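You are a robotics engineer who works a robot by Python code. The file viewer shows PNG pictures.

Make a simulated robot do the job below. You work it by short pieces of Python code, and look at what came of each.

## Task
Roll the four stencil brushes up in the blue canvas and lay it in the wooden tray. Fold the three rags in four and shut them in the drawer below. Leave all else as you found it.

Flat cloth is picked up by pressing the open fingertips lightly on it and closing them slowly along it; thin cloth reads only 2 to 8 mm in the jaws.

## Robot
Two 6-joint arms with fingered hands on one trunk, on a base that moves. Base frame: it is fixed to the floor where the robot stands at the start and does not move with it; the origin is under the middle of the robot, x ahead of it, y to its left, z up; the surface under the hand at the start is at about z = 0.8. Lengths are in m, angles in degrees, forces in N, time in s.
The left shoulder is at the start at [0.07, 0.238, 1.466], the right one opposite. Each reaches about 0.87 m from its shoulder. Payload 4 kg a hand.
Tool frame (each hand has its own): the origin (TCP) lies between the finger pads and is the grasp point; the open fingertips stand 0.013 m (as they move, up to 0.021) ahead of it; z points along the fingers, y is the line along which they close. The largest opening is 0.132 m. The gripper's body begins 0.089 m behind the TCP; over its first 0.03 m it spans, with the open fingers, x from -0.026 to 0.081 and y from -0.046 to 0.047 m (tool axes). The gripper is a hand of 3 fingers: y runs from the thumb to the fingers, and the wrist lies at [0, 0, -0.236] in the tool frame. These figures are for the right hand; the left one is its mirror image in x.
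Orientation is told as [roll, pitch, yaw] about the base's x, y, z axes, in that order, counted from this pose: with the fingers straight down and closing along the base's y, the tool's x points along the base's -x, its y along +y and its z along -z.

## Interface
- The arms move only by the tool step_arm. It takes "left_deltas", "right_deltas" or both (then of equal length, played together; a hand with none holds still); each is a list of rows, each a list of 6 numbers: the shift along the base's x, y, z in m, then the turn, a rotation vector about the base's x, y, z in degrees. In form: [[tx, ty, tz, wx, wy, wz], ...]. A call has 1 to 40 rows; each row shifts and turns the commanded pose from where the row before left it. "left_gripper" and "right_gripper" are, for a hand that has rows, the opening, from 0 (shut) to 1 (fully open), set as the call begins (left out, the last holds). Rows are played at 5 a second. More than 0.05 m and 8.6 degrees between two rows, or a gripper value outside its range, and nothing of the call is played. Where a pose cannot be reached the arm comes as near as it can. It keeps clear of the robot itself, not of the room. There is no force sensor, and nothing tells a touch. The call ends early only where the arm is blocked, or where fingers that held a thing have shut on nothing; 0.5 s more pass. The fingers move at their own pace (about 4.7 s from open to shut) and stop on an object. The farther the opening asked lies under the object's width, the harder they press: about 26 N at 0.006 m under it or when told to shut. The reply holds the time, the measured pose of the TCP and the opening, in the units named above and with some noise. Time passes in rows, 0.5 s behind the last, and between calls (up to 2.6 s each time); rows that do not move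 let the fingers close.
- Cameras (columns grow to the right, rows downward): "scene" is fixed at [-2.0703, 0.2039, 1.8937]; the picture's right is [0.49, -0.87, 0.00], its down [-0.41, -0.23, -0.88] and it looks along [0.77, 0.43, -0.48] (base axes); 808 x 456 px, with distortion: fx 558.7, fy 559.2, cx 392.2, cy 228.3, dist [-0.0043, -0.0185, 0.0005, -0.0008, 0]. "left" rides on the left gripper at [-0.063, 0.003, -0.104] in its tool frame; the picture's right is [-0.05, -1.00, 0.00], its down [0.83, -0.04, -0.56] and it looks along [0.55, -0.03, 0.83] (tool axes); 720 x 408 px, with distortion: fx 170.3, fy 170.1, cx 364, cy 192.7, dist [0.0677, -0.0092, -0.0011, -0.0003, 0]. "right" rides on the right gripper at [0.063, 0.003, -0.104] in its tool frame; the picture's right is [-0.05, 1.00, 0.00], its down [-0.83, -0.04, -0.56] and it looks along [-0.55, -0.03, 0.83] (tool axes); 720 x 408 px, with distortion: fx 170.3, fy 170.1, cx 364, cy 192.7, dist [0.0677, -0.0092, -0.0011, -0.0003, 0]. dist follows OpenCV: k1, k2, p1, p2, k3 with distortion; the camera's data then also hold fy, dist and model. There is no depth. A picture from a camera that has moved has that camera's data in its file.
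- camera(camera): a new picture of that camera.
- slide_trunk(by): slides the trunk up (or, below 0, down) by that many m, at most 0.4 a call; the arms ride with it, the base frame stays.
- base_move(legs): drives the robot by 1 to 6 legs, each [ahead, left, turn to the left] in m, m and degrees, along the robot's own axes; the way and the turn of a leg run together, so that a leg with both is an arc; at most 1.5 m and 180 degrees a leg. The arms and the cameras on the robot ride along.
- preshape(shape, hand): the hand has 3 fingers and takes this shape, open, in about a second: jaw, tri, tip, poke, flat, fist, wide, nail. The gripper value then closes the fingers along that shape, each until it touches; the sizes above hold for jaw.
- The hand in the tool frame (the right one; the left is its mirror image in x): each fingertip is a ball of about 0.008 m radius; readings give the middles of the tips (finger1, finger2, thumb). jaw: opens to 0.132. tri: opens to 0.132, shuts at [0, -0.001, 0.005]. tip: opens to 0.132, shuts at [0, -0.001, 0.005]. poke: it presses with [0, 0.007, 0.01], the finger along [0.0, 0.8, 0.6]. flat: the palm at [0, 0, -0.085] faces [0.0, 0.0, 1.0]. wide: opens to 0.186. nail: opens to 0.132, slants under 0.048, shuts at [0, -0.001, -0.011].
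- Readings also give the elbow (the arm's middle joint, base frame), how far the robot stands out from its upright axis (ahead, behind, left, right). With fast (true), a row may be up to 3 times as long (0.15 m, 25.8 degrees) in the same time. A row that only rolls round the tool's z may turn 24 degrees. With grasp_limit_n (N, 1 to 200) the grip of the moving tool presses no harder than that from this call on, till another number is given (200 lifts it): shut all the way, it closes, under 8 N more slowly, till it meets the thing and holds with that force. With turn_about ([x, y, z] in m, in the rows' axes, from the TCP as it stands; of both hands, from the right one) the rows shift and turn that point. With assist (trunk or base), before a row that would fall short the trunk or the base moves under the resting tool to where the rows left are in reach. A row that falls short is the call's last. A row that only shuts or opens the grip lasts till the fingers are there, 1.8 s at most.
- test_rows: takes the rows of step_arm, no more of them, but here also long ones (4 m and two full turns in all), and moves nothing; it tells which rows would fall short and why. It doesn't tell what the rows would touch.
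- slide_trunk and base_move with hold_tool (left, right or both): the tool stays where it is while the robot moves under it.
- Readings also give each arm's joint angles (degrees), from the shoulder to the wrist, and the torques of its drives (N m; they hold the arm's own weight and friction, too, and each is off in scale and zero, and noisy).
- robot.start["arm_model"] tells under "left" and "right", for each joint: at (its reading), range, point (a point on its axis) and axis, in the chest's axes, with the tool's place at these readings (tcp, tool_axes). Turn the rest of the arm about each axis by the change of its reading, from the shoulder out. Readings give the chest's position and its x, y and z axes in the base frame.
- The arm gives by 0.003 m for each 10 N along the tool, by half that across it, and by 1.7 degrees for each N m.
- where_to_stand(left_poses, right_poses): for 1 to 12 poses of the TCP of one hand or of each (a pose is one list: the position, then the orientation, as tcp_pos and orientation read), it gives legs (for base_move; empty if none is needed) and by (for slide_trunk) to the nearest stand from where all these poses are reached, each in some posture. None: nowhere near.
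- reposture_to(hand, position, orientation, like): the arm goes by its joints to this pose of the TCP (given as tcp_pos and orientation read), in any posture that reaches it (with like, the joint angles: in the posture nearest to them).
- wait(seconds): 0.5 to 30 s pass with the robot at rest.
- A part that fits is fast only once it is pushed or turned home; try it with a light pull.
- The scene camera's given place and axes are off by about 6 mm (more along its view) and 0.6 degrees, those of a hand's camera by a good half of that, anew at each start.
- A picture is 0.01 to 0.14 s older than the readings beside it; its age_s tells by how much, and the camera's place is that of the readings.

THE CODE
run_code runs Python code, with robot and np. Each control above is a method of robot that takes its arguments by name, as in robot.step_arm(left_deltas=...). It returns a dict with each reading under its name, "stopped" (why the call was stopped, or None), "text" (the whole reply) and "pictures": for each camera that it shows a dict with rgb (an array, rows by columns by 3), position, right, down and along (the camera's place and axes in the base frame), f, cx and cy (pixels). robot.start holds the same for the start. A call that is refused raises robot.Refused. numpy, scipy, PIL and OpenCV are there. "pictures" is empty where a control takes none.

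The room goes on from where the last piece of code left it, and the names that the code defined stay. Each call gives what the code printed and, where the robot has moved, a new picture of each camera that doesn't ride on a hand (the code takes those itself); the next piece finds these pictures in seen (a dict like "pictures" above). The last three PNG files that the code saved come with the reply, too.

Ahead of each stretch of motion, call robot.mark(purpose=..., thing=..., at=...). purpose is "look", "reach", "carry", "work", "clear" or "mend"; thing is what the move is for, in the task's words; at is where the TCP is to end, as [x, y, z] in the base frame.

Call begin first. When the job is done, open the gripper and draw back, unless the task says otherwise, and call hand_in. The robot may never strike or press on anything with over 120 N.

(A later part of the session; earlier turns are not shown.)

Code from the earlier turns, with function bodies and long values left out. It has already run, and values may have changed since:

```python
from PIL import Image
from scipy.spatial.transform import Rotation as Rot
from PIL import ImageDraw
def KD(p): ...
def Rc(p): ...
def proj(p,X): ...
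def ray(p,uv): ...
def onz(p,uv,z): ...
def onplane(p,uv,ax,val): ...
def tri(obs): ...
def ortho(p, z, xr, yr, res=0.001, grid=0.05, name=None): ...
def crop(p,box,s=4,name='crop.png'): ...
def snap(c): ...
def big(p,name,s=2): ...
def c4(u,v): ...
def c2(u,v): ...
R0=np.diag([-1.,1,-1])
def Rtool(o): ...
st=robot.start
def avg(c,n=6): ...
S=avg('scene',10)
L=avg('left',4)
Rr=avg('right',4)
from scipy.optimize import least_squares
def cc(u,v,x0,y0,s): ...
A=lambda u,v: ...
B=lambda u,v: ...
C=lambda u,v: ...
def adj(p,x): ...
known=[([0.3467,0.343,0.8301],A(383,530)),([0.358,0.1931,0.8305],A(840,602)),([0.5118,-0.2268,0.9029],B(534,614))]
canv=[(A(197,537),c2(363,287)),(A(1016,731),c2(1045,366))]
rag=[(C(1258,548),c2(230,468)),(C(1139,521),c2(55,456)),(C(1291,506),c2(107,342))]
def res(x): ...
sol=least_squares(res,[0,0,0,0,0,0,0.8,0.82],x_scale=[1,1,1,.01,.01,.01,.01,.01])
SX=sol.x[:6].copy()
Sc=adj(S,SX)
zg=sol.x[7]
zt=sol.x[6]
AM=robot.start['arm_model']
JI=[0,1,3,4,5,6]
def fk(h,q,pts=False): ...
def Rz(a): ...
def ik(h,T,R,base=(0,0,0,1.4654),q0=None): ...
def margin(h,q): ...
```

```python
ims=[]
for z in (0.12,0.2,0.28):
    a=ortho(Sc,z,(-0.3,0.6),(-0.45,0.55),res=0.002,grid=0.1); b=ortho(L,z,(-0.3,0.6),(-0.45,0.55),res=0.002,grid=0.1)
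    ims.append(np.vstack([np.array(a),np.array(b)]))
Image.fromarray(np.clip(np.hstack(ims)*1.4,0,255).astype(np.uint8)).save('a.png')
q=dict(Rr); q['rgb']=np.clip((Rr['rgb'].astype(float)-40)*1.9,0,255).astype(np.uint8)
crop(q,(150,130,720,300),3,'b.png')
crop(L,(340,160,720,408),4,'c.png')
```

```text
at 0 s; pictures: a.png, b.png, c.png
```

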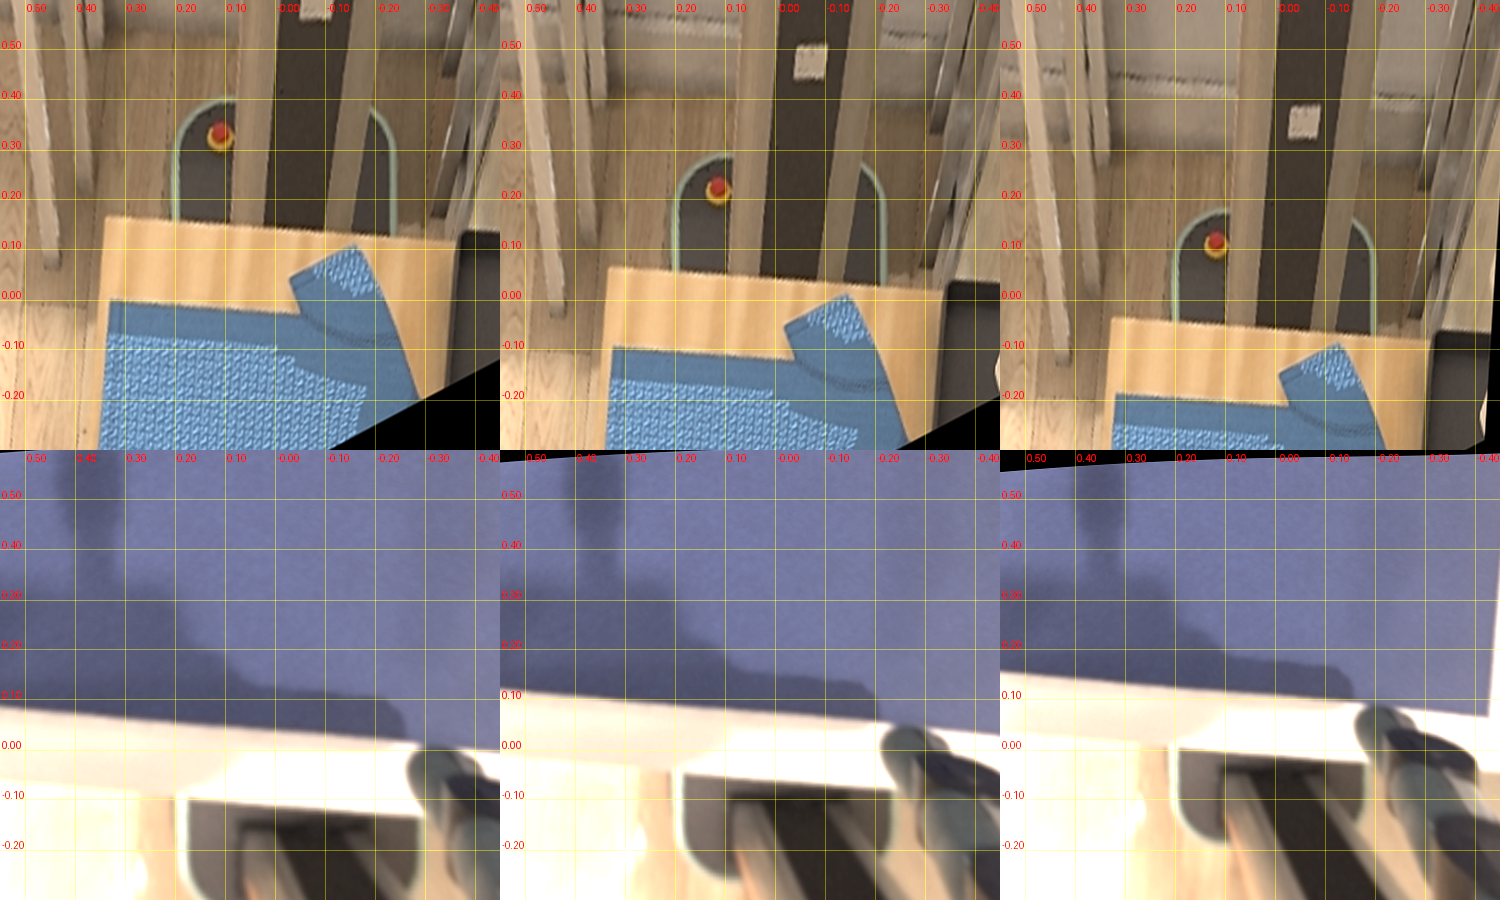

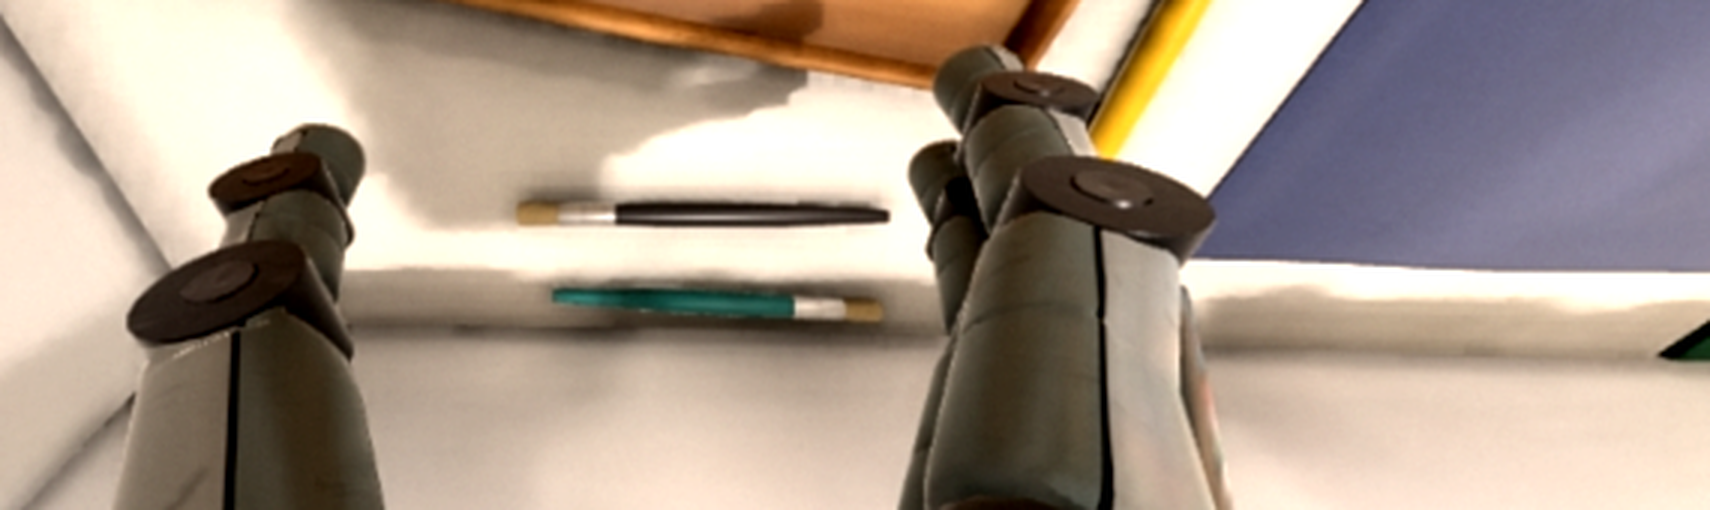

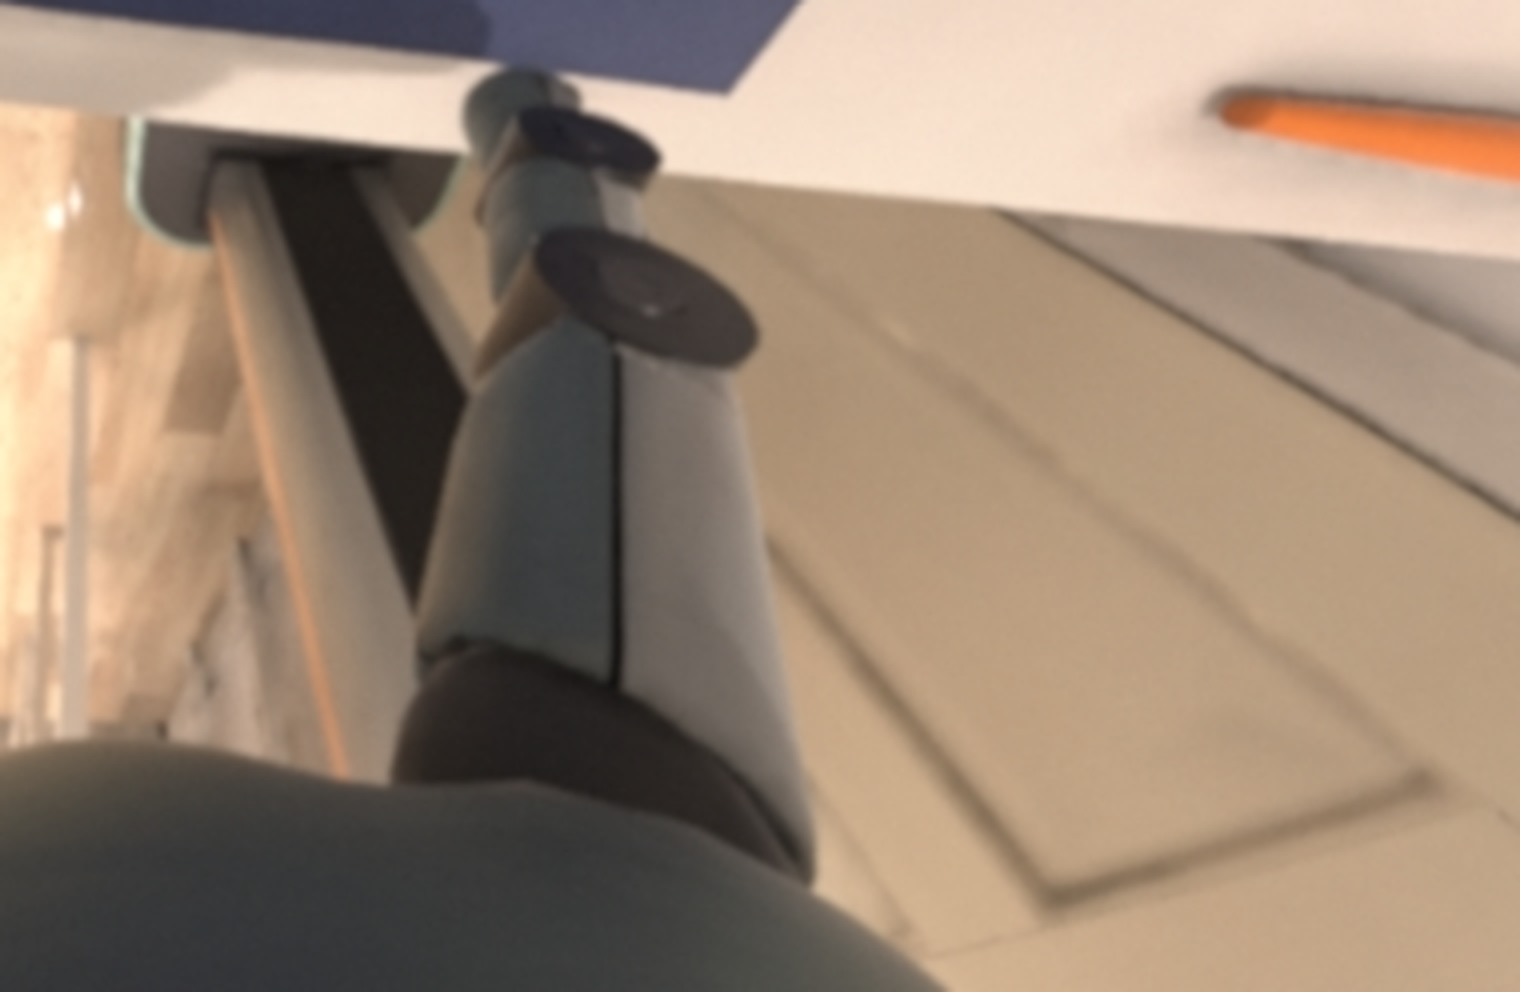

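```python
TH=-4.3
RW=Rz(TH)
def W(u,v,z): return RW@np.array([u,v,z],float)      # room -> base frame
def UV(X): return RW.T@np.array(X,float)
def orthoR(p,z,ur,vr,res=0.001,grid=0.05,name=None,gain=1.0):
    q=dict(p)
    for k in ['position','right','down','along']: q[k]=RW.T@np.array(p[k])
    if gain!=1: q['rgb']=np.clip(p['rgb']*float(gain),0,255).astype(np.uint8)
    return ortho(q,z,ur,vr,res,grid,name)
orthoR(Rr,0.807,(0.38,0.76),(-0.4,0.25),res=0.0005,grid=0.02,name='a.png',gain=1.4)
D=lambda u,v: cc(u,v,150,130,3)
for uv in [(400,330),(700,337),(900,340),(1300,352),(1600,362)]: print(UV(onz(Rr,D(*uv),0.80)))
for uv in [(0,15),(165,260)]: print('rightwall',UV(onz(Rr,D(*uv),0.80)))
for uv in [(1658,357)]: print('green corner',UV(onz(Rr,D(*uv),0.80)))
E=lambda u,v: cc(u,v,340,160,4)
for uv in [(1222,112),(1519,140),(1519,103),(1519,182)]: print('orange',UV(onz(L,E(*uv),0.808)))
for uv in [(0,103),(700,177),(1519,260)]: print('edge',UV(onz(L,E(*uv),0.80)))
for uv in [(363,287),(1045,366)]: print('canvas',UV(onz(L,c2(*uv),0.802)))
```

```text
[ 0.7038 -0.2549  0.8   ]
[ 0.7075 -0.0752  0.8   ]
[0.7056 0.0451 0.8   ]
[0.7038 0.2673 0.8   ]
[0.7045 0.4252 0.8   ]
rightwall [ 0.5258 -0.3591  0.8   ]
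rightwall [ 0.6498 -0.36    0.8   ]
green corner [0.6994 0.4514 0.8   ]
orange [0.3471 0.0618 0.808 ]
orange [ 0.3479 -0.0031  0.808 ]
orange [0.3558 0.0074 0.808 ]
orange [ 0.3384 -0.0158  0.808 ]
edge [0.3141 0.3149 0.8   ]
edge [0.3136 0.1424 0.8   ]
edge [ 0.3136 -0.0635  0.8   ]
canvas [0.3376 0.4353 0.802 ]
canvas [0.3377 0.1525 0.802 ]
at 0 s; pictures: a.png
```

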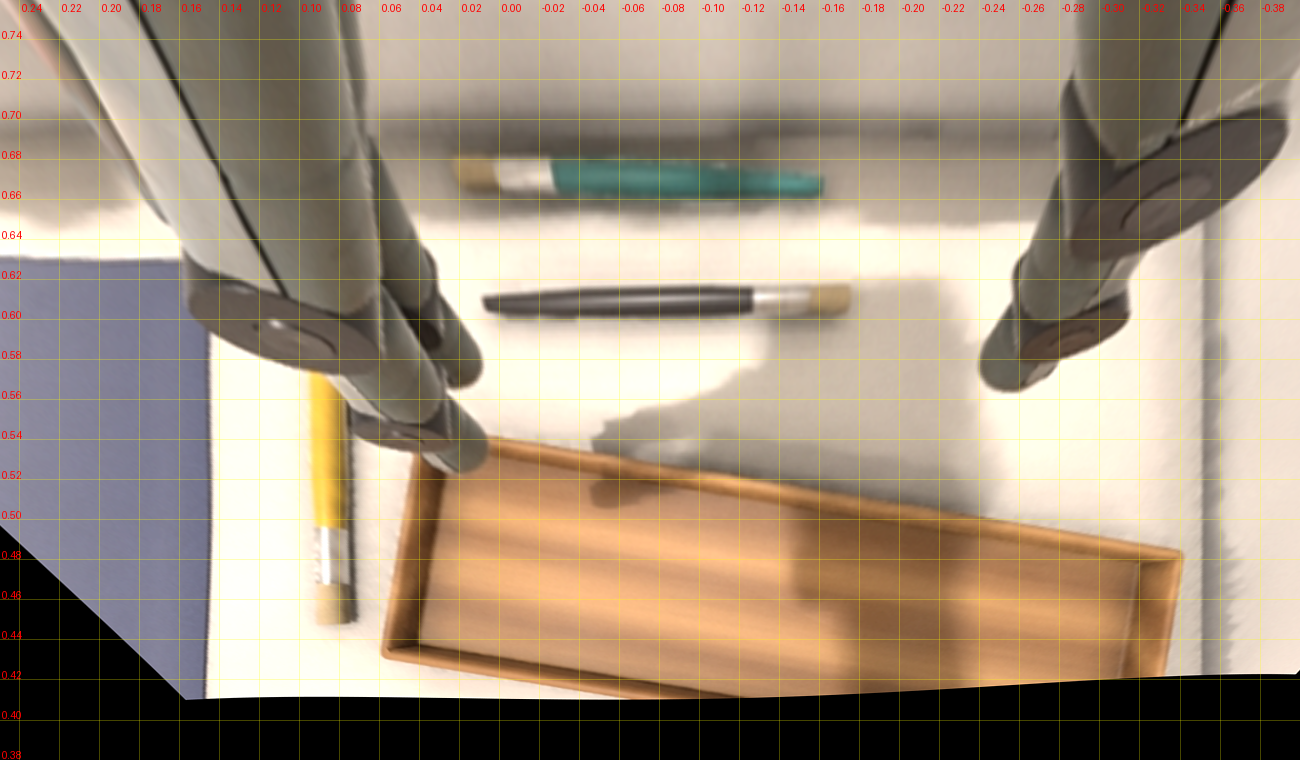

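```python
def RT(yaw,fwd=0,side=0):
    # room-frame orientation: yaw about z, then lean: fwd>0 fingers point to +u ; side>0 fingers point to +v
    return RW@Rot.from_euler('y',-fwd,degrees=True).as_matrix()@Rot.from_euler('x',side,degrees=True).as_matrix()@Rz(yaw)@R0
print(RT(-90,20,0)[:,2],RT(-90,0,20)[:,2])
def baseUV(u,v,hd,zc): 
    X=W(u,v,0); return (X[0],X[1],hd+TH,zc)
def base_clear(u,v,hd):
    d=9
    for pu,pv in [(0.19,0.468),(0.19,0.505),(0.228,0.468),(0.33,0.40),(0.33,0.44),(0.33,-0.29),(0.33,-0.34),(0.24,1.32),(0.19,1.30)]:
        p=Rz(-hd)@np.array([pu-u,pv-v,0]); a=np.abs(p[:2])-[0.25-0.1,0.215-0.1]
        d=min(d,np.linalg.norm(np.maximum(a,0))+min(max(a),0)-0.1)
    return d
poses=[(W(0.347,-0.03,0.815),RT(-90)),(W(0.347,-0.03,0.88),RT(-90)),(W(0.54,0.085,0.815),RT(0)),(W(0.609,-0.083,0.815),RT(-90)),(W(0.67,-0.07,0.815),RT(-90,16)),(W(0.41,0.292,0.815),RT(-90)),(W(0.41,0.292,0.87),RT(-90)),(W(0.48,0.292,0.87),RT(-90))]
out=[]
for hd in (30,40,50):
  for u in (-0.04,0.0,0.04):
    for v in (0.08,0.12,0.16,0.2):
      bc=base_clear(u,v,hd)
      if bc<0.03: continue
      for zc in (1.465,1.42):
        ms=[]
        for T,R in poses:
            q,e=ik('right',T,R,baseUV(u,v,hd,zc),[15,10,0,80,0,-85,0])
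            ms.append(margin('right',q) if e<1e-3 else -1)
            if ms[-1]<0: break
        out.append((min(ms),hd,u,v,zc,round(bc,3),np.round(ms)))
out.sort(key=lambda a:-a[0])
for o in out[:15]: print(o)
```

```text
[ 0.3411 -0.0256 -0.9397] [ 0.0256  0.3411 -0.9397]
(np.float64(17.272452535948368), 50, -0.04, 0.08, 1.465, np.float64(0.195), array([25., 17., 44., 53., 52., 19., 18., 26.]))
(np.float64(15.080340739680771), 40, -0.04, 0.16, 1.465, np.float64(0.124), array([26., 18., 43., 41., 40., 16., 15., 22.]))
(np.float64(13.382525854172373), 50, 0.0, 0.08, 1.465, np.float64(0.169), array([21., 14., 43., 49., 51., 15., 13., 22.]))
(np.float64(11.523559797524676), 40, -0.04, 0.12, 1.465, np.float64(0.15), array([31., 24., 42., 45., 43., 13., 12., 18.]))
(np.float64(11.085194131081003), 50, -0.04, 0.08, 1.42, np.float64(0.195), array([20., 11., 37., 51., 53., 19., 18., 22.]))
(np.float64(10.184049625402363), 40, 0.0, 0.16, 1.465, np.float64(0.094), array([21., 13., 42., 54., 55., 12., 10., 18.]))
(np.float64(10.129027844719694), 40, -0.04, 0.2, 1.465, np.float64(0.098), array([21., 10., 45., 36., 35., 20., 19., 26.]))
(np.float64(9.992213585966764), 40, -0.04, 0.12, 1.42, np.float64(0.15), array([26., 20., 34., 45., 58., 12., 10., 18.]))
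(np.float64(9.628617532853113), 50, -0.04, 0.12, 1.465, np.float64(0.164), array([19., 10., 46., 50., 49., 22., 22., 29.]))
(np.float64(9.418083778621558), 40, -0.04, 0.16, 1.42, np.float64(0.124), array([20.,  9., 36., 48., 56., 15., 14., 21.]))
(np.float64(9.201183136653087), 30, -0.04, 0.2, 1.465, np.float64(0.083), array([34., 27., 40., 22., 21., 11.,  9., 16.]))
(np.float64(8.753973877710209), 50, 0.0, 0.08, 1.42, np.float64(0.169), array([16.,  9., 36., 41., 44., 14., 12., 20.]))
(np.float64(8.699023053940172), 40, -0.04, 0.08, 1.465, np.float64(0.178), array([35., 29., 38., 46., 45., 11.,  9., 15.]))
(np.float64(7.803927349516366), 50, 0.04, 0.08, 1.465, np.float64(0.144), array([17., 11., 42., 41., 43., 10.,  8., 17.]))
(np.float64(7.2508138760780465), 30, -0.04, 0.2, 1.42, np.float64(0.083), array([29., 22., 33., 44., 46., 10.,  7., 15.]))
at 0 s; pictures: none, as the robot has not moved
```

```python
from scipy.interpolate import PchipInterpolator
from scipy.spatial.transform import Slerp
LOG=[]; last=dict(robot.start); CMD={}
def meas(h,r=None):
    r=r or last; return np.array(r[h+'_tcp_pos'],float),Rtool(r[h+'_orientation'])
def sync(hs=('left','right')):
    for h in hs: CMD[h]=meas(h)
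sync()
def cur_base():
    b=last['robot x, y, heading']; return (b[0],b[1],b[2],last['chest position'][2])
def show(r=None,hs=('left','right')):
    r=r or last
    print('t',r['t'],'stopped',r['stopped'],'base',r['robot x, y, heading'],'chest z',r['chest position'][2])
    for h in hs:
        T,R=meas(h,r); c=CMD[h]
        print(h,'uvz',UV(T),'err mm',np.round(1000*UV(T-c[0]),1),'rot err',np.round(np.degrees(UV(Rot.from_matrix(R@c[1].T).as_rotvec())),1),'w',r[h+'_grip_width'],'q',r[h+'_joint angles'],'tq',r[h+'_joint torques'])
def took(r):
    global last
    last=r; LOG.append({k:v for k,v in r.items() if k!='pictures'}); return r
def dense(start,wps,N=400):
    Ps=np.array([start[0]]+[w[0] for w in wps]); Rs=Rot.from_matrix([start[1]]+[w[1] for w in wps])
    return Ps,Rs
def plan(paths,v=0.03,w=7.0,n=None,ease=True,linear=False):
    # paths: {hand:[(pos,R),...]} the same number of waypoints each -> {hand:[(pos,R) per row]}
    Ds={h:dense(CMD[h],p) for h,p in paths.items()}
    seg=np.max([np.maximum(np.linalg.norm(np.diff(Ps,axis=0),axis=1)/v,np.degrees((Rs[1:]*Rs[:-1].inv()).magnitude())/w) for Ps,Rs in Ds.values()],0)
    seg=np.maximum(seg,0.3); s=np.r_[0,np.cumsum(seg)]
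    def sample(n):
        if ease and n>=4:
            k=np.arange(n)+.5; ramp=min(2.5,n/2); vel=np.minimum(1,np.minimum(k,n-k)/ramp+0.1)
        else: vel=np.ones(n)
        ss=np.clip(np.cumsum(vel)/vel.sum()*s[-1],0,s[-1]); out={}
        for h,(Ps,Rs) in Ds.items():
            pos=np.array([np.interp(ss,s,Ps[:,i]) for i in range(3)]).T if (linear or len(s)==2) else (RW@PchipInterpolator(s,Ps@RW)(ss).T).T
            out[h]=list(zip(pos,Slerp(s,Rs)(ss).as_matrix()))
        return out
    n=max(n or 1,int(np.ceil(s[-1]+(2 if ease and s[-1]>2 else 0))))
    while True:
        out=sample(n); rw=rows_of(out)
        if all(np.linalg.norm(np.array(r)[:,:3],axis=1).max()<0.049 and np.linalg.norm(np.array(r)[:,3:],axis=1).max()<8.5 for r in rw.values()): return out
        n+=1
def rows_of(out):
    rw={}
    for h,ps in out.items():
        p,R=CMD[h]; rows=[]
        for p2,R2 in ps:
            rows.append([float(a) for a in np.r_[p2-p,np.degrees(Rot.from_matrix(R2@R.T).as_rotvec())]]); p,R=p2,R2
        rw[h]=rows
    return rw
def check(out,base=None):
    base=base or cur_base(); ok=True
    for h,ps in out.items():
        q=np.array(last[h+'_joint angles'],float); mm=99; worst=0
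        for p,R in ps:
            q,e=ik(h,p,R,base,q); mm=min(mm,margin(h,q)); worst=max(worst,e)
        print('check',h,'rows',len(ps),'min margin %.1f'%mm,'worst err %.4f'%worst,'q end',np.round(q)); ok&=worst<2e-3
    return ok
def play(out,grip={},**kw):
    n=len(next(iter(out.values())))
    for i in range(0,n,40):
        part={h:ps[i:i+40] for h,ps in out.items()}
        rw=rows_of(part); a={h+'_deltas':r for h,r in rw.items()}
        if i==0:
            for h,g in grip.items(): a[h+'_gripper']=float(np.clip(g/0.132,0,1))
        r=took(robot.step_arm(**a,**kw))
        for h,ps in part.items(): CMD[h]=ps[-1]
        if r['stopped']: print('STOPPED',r['text']); break
    return r
def go(paths,grip={},v=0.03,w=7.0,n=None,ease=True,linear=False,force=False,**kw):
    out=plan(paths,v,w,n,ease,linear)
    if not check(out) and not force: raise RuntimeError('out of reach')
    r=play(out,grip,**kw); show(r,list(paths)); return r
def hold(grip,n=1,**kw):
    r=play({h:[CMD[h]]*n for h in grip},grip,**kw); show(r,list(grip)); return r
def mark(purpose,thing,at): robot.mark(purpose=purpose,thing=thing,at=[float(a) for a in at])
def tips(h,r=None):
    r=r or last; T,R=meas(h,r); return np.array([UV(T+R@np.array(t)) for t in r[h+'_fingertips']])
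for B_ in [(-0.04,0.16,40,1.405),(-0.06,0.16,40,1.405),(-0.06,0.12,45,1.405)]:
    print(B_,[(lambda r:round(margin('right',r[0])) if r[1]<1e-3 else -1)(ik('right',T,R,baseUV(*B_),[15,10,0,80,0,-85,0])) for T,R in poses])
print(ik('right',W(0.609,-0.083,0.812),RT(-90),(0,0,0,1.405)))
out=plan({'right':[(W(0.606,-0.083,0.915),RT(-89.5))],'left':[(CMD['left'][0]+[0,0,0.11],CMD['left'][1])]},n=18)
check(out); rw=rows_of(out)
print(robot.test_rows(right_deltas=rw['right'],left_deltas=rw['left'])['text'])
```

```text
(-0.04, 0.16, 40, 1.405) [18, 4, 34, 47, 60, 15, 14, 18]
(-0.06, 0.16, 40, 1.405) [21, 6, 34, 46, 54, 17, 16, 19]
(-0.06, 0.12, 45, 1.405) [20, 7, 35, 49, 59, 19, 17, 19]
(array([ 45.8405,  -9.7602,   0.    ,  19.7848,  -7.4419, -65.7985,  14.6068]), np.float64(0.009678822128532164))
check right rows 18 min margin 12.1 worst err 0.0001 q end [ 42. -11.   0.  34.  -8. -77.  13.]
check left rows 18 min margin 13.9 worst err 0.0001 q end [ -10.    8.    0.  111.    8. -101.   93.]
every row is in reach
left fingertips at the last pose, as now bent (base frame): [[0.37, 0.342, 0.941], [0.346, 0.342, 0.941], [0.358, 0.193, 0.942]]
right fingertips at the last pose, as now bent (base frame): [[0.672, -0.121, 0.911], [0.671, -0.145, 0.911], [0.523, -0.124, 0.912]]
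at 0 s; pictures: scene
```

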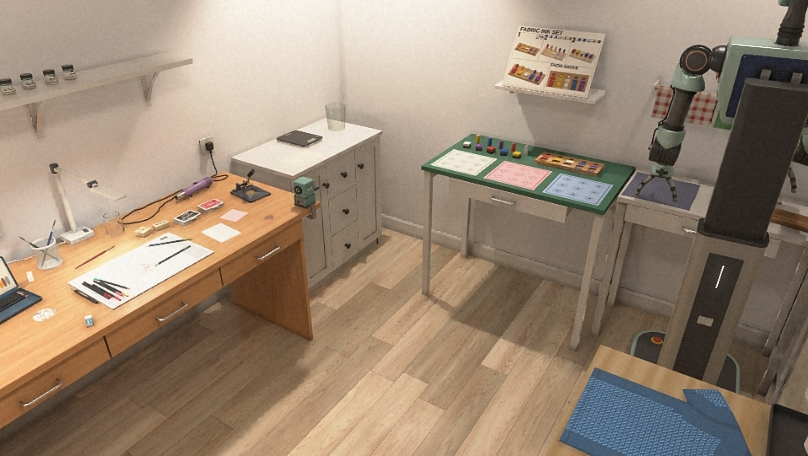

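```python
def toR(p):
    q=dict(p)
    for k in ['position','right','down','along']: q[k]=RW.T@np.array(p[k])
    return q
SR=toR(Sc)
F=lambda u,v: cc(u,v,600,0,3)
for n,uv in dict(bracket_wall=(176,243),rail_end=(166,260),towel_tl=(170,260),towel_bl=(157,350),towel_br=(333,372),green_bl=(342,381),green_b=(392,388)).items():
    print(n,onplane(SR,F(*uv),0,0.71),onplane(SR,F(*uv),0,0.66))
G=lambda u,v: c2(u,v)
for n,uv in dict(shelf_fl=(990,170),shelf_fr=(1190,203),shelf_br=(1213,181)).items():
    print(n,onplane(SR,G(*uv),0,0.71),onplane(SR,G(*uv),0,0.60))
crop(S,(640,60,760,150),10,'a.png')
crop(S,(480,10,620,130),8,'b.png')
```

```text
bracket_wall [0.71   0.4375 1.2237] [0.66   0.4305 1.2356]
rail_end [0.71   0.4462 1.1963] [0.66   0.4391 1.2088]
towel_tl [0.71   0.4406 1.1972] [0.66   0.4336 1.2096]
towel_bl [0.71   0.4304 1.0568] [0.66   0.4235 1.0718]
towel_br [0.71   0.1821 1.0675] [0.66   0.1797 1.0823]
green_bl [0.71   0.1671 1.0563] [0.66   0.1649 1.0713]
green_b [0.71   0.1004 1.0583] [0.66   0.0994 1.0733]
shelf_fl [0.71   1.2355 1.0886] [0.6    1.1887 1.1203]
shelf_fr [0.71   0.7028 1.0846] [0.6    0.677  1.1165]
shelf_br [0.71   0.6581 1.1459] [0.6    0.634  1.1753]
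at 0 s; pictures: a.png, b.png
```

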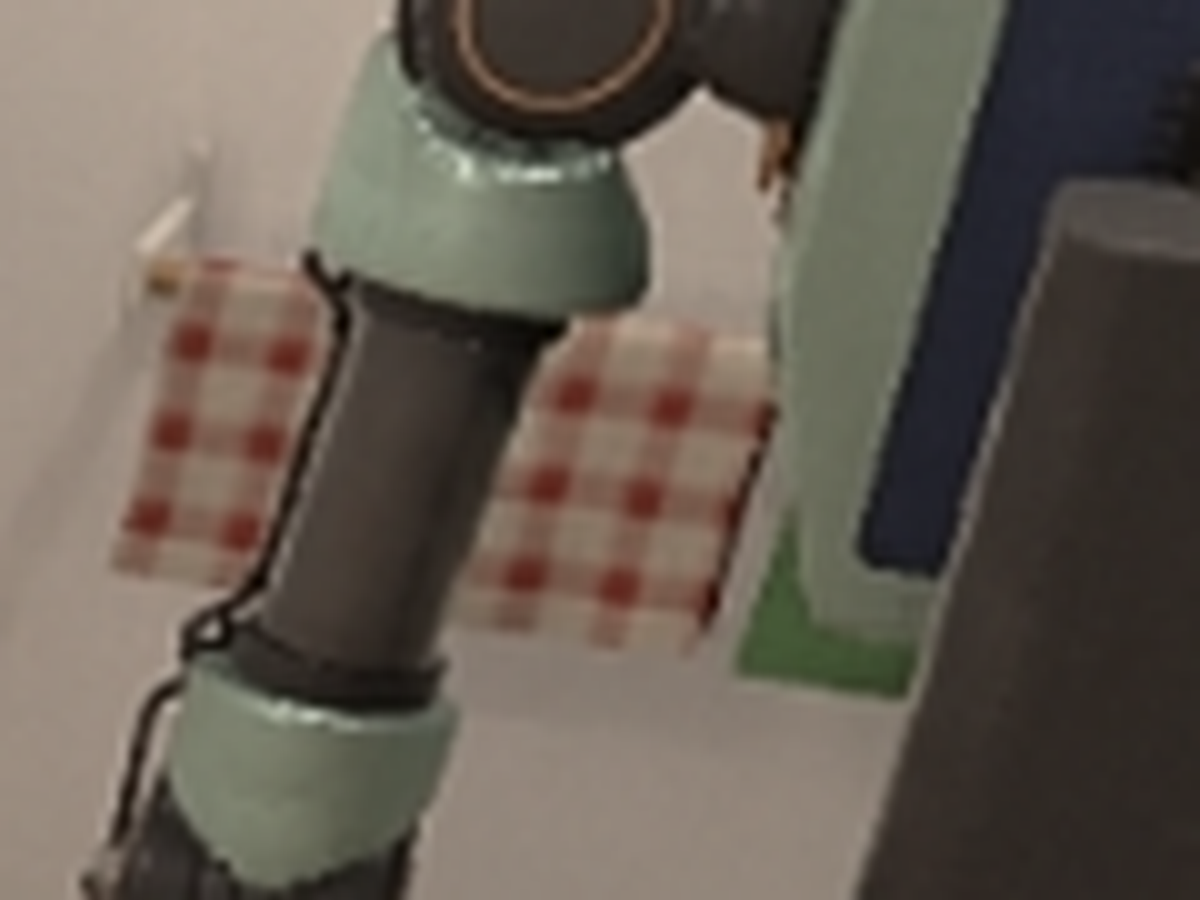

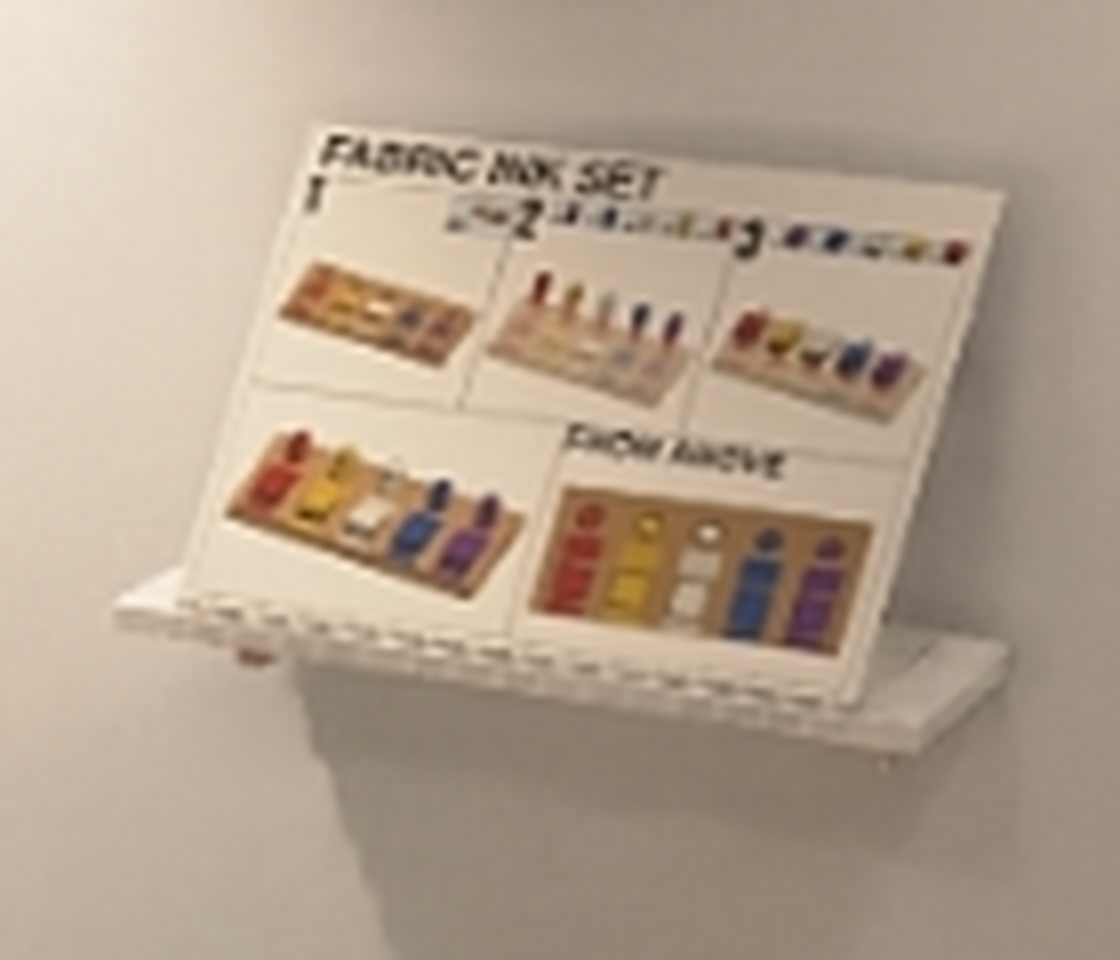

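```python
mark('reach','black stencil brush',W(0.607,-0.083,0.812))
r=go({'right':[(W(0.585,-0.083,0.875),RT(-89.5,12))],'left':[(CMD['left'][0]+[-0.02,0,0.07],CMD['left'][1])]},grip={'right':0.034},n=18)
print(r['text'])
R1=avg('right',3); L1=avg('left',3)
big(R1,'a.png'); orthoR(R1,0.806,(0.30,0.76),(-0.4,0.25),res=0.0005,grid=0.02,name='b.png',gain=1.3); big(L1,'c.png')
```

```text
check right rows 18 min margin 10.5 worst err 0.0001 q end [ 25. -13.   0.  54. -14. -67.  12.]
check left rows 18 min margin 21.5 worst err 0.0000 q end [-14.   7.   0. 108.   7. -94.  92.]
t 4.5 stopped None base [-0.0026, -0.0012, 0.1] chest z 1.4654
right uvz [ 0.5837 -0.0827  0.8761] err mm [-1.3  0.3  1.1] rot err [-0.3  0.2 -0.2] w 0.0333 q [23.7, -12.8, 0.0, 55.8, -14.7, -68.5, 12.0] tq [13.34, -3.57, -0.09, 6.58, -0.07, 0.22, 0.01]
left uvz [0.3168 0.2921 0.9061] err mm [-0.7 -0.8  1.2] rot err [-0.   0.1  0. ] w 0.1319 q [-14.7, 7.0, 0.0, 109.0, 7.0, -93.9, 92.2] tq [3.12, 1.63, 0.35, 5.67, 0.06, -0.08, 0.11]
t: 4.5
left_tcp_pos: [0.3378, 0.2675, 0.9061]
left_orientation: [-0.2, -0.1, -0.1]
left_grip_width: 0.1319
left_shape: jaw
left_fingertips: [[-0.0129, 0.0736, 0.0056], [0.012, 0.0748, 0.0045], [0.0005, -0.0751, 0.0047]]
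left_joint angles: [-14.7, 7.0, 0.0, 109.0, 7.0, -93.9, 92.2]
left_joint torques: [3.12, 1.63, 0.35, 5.67, 0.06, -0.08, 0.11]
left_elbow: [0.018, 0.277, 1.15]
right_tcp_pos: [0.5759, -0.1262, 0.8761]
right_orientation: [11.8, -0.4, -94.0]
right_grip_width: 0.0333
right_shape: jaw
right_fingertips: [[0.0119, 0.0254, 0.0053], [-0.0122, 0.025, 0.0049], [0.0003, -0.0264, 0.0038]]
right_joint angles: [23.7, -12.8, 0.0, 55.8, -14.7, -68.5, 12.0]
right_joint torques: [13.34, -3.57, -0.09, 6.58, -0.07, 0.22, 0.01]
right_elbow: [0.223, -0.167, 1.192]
left joints allow a turn about the tool's z of: [260.0, -80.0]
right joints allow a turn about the tool's z of: [160.0, -180.0]
trunk travel left (down, up): [-0.911, 0.029]
robot x, y, heading: [-0.0026, -0.0012, 0.1]
stands out: [0.63, 0.24, 0.35, 0.3]
chest position: [0.0029, 0.0007, 1.4654]
chest axes: [[1.0, 0.0, -0.0019], [0.0, 1.0, -0.0005], [0.0019, 0.0005, 1.0]]
at 5 s; pictures: scene, a.png, b.png, c.png
```

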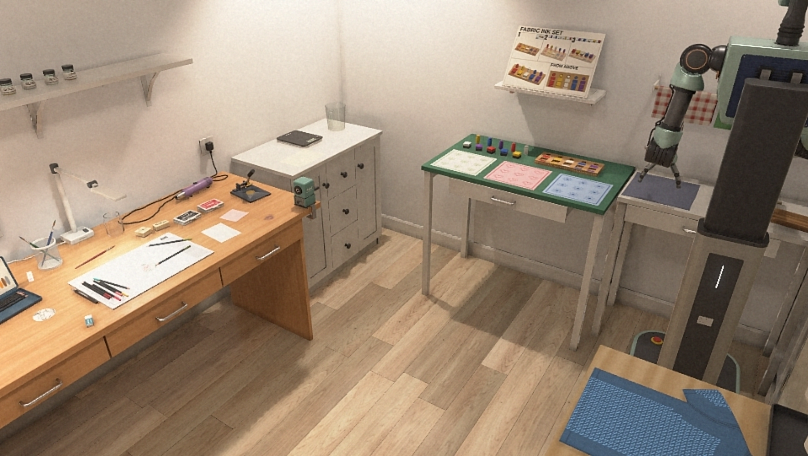

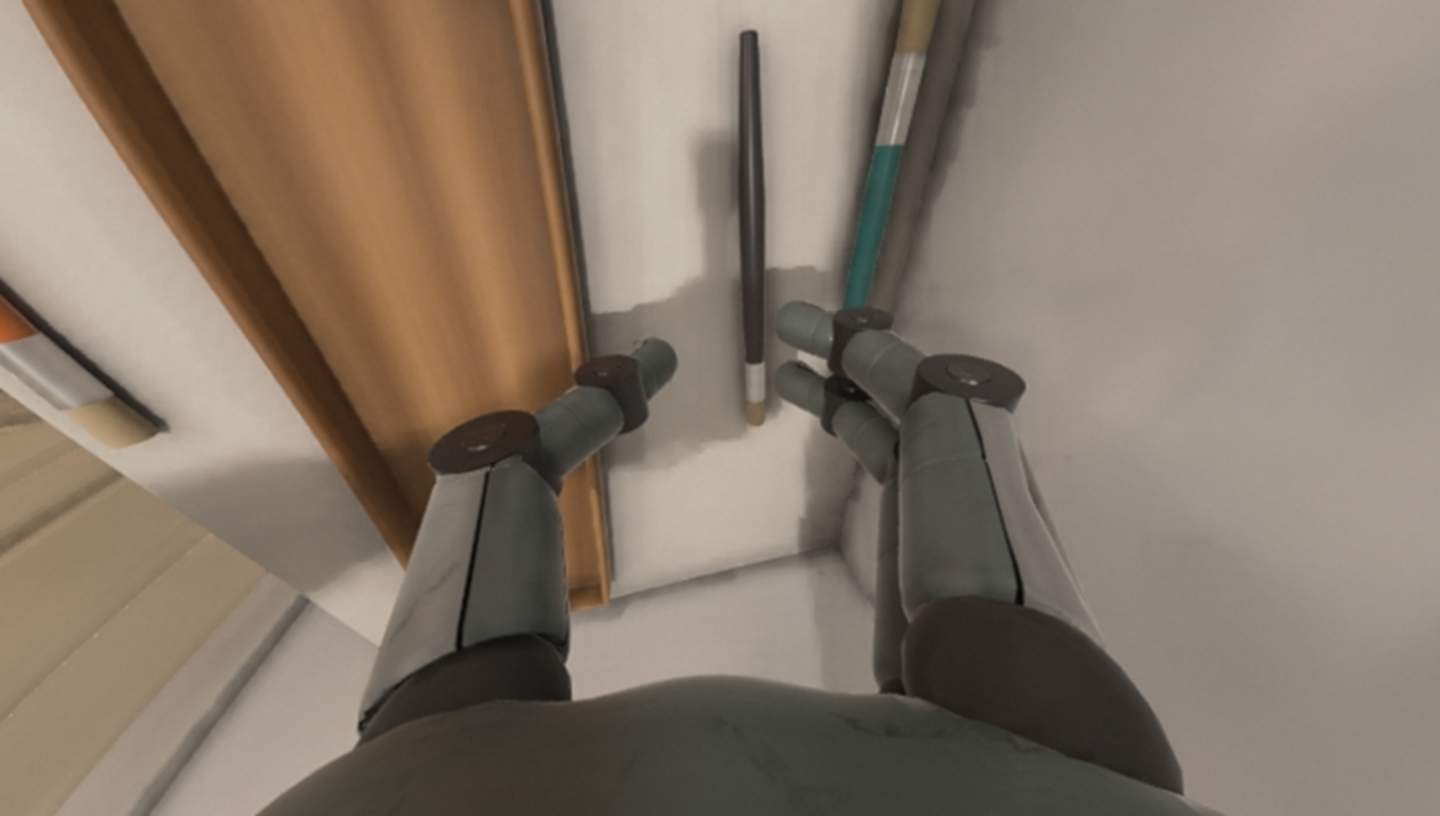

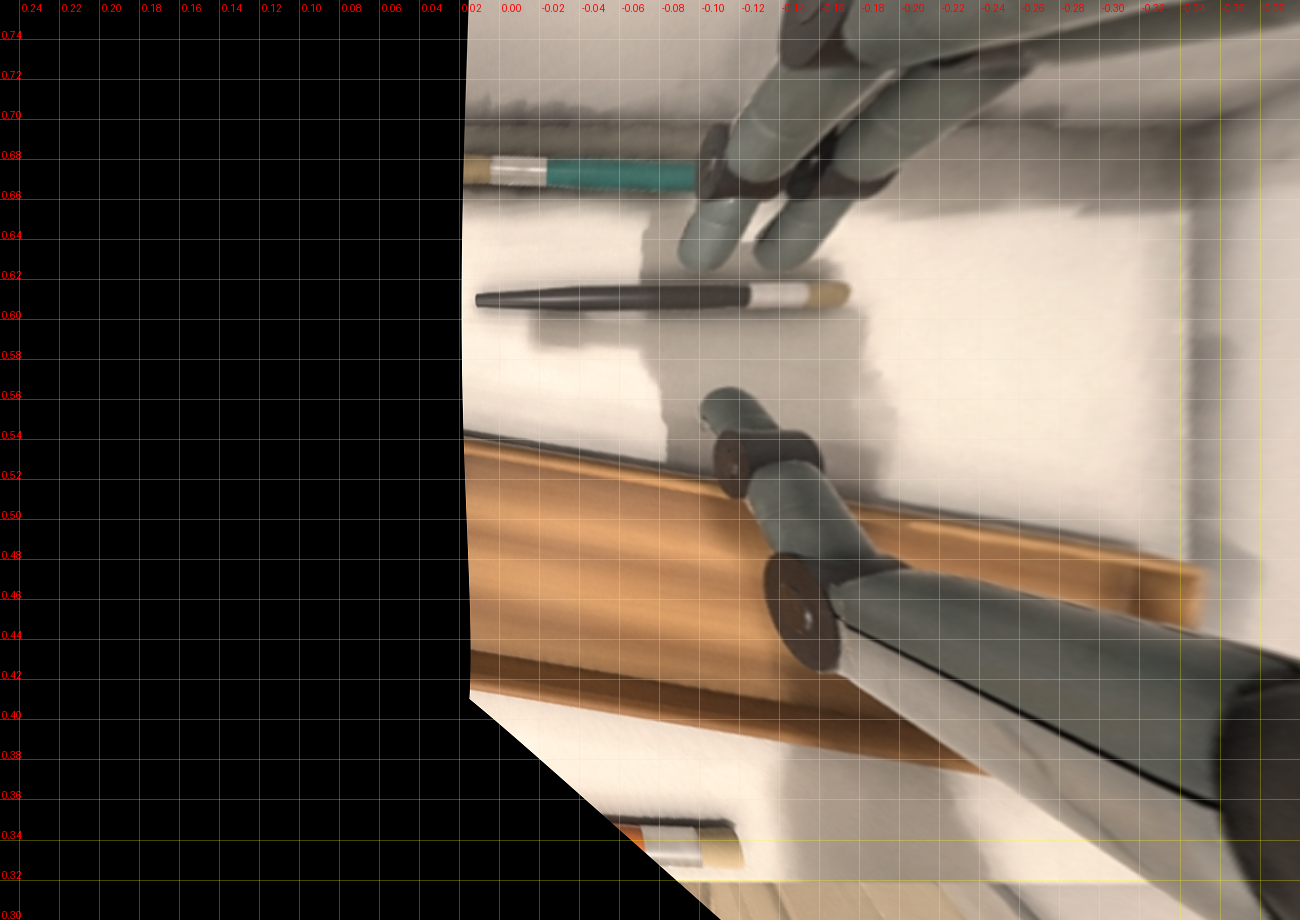

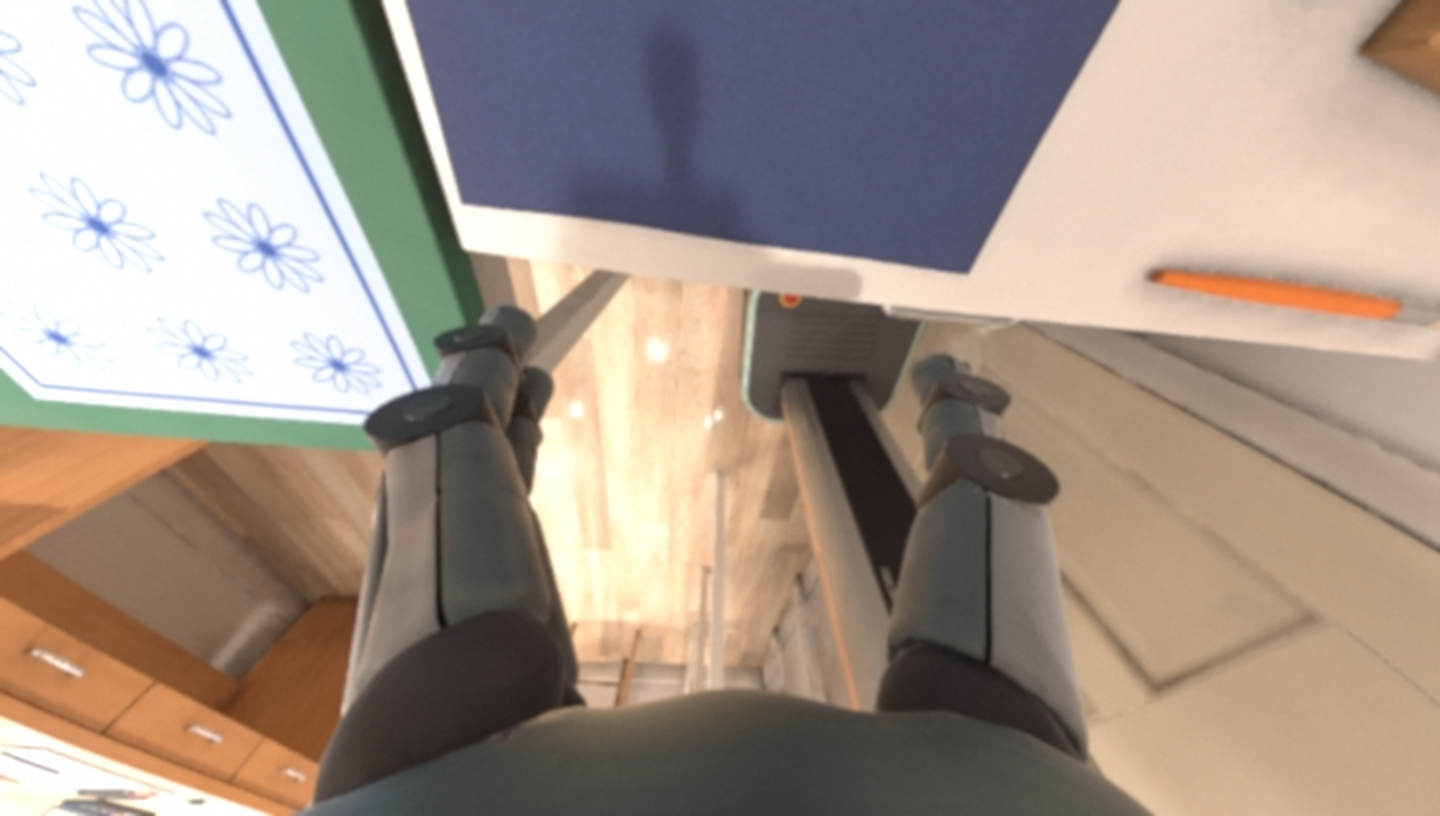

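```python
def draw_tips(p,h,r,box,s,name=None):
    im=crop(p,box,s,None); d=ImageDraw.Draw(im)
    T,R=meas(h,r)
    for t in r[h+'_fingertips']:
        c=T+R@np.array(t); ax=c-p['position']; D=np.linalg.norm(ax); ax/=D
        a=np.cross(ax,[0.3,0.5,0.8]); a/=np.linalg.norm(a); b=np.cross(ax,a)
        pts=np.array([c+0.008*(np.cos(f)*a+np.sin(f)*b) for f in np.linspace(0,2*np.pi,40)])
        uv=(proj(p,pts)-box[:2]+.5)*s-.5
        d.line([tuple(x) for x in uv],fill=(255,0,0))
    if name: im.save(name)
    return im
r1=last
a=draw_tips(R1,'right',r1,(290,130,450,220),9); b=draw_tips(Rr,'right',robot.start,(220,130,540,220),4)
im=Image.new('RGB',(1440,1170)); im.paste(a,(0,0)); im.paste(b,(0,810)); im.save('a.png')
crop(R1,(340,0,500,220),6,'b.png'); crop(Rr,(310,185,460,245),10,'c.png')
```

```text
at 5 s; pictures: a.png, b.png, c.png
```

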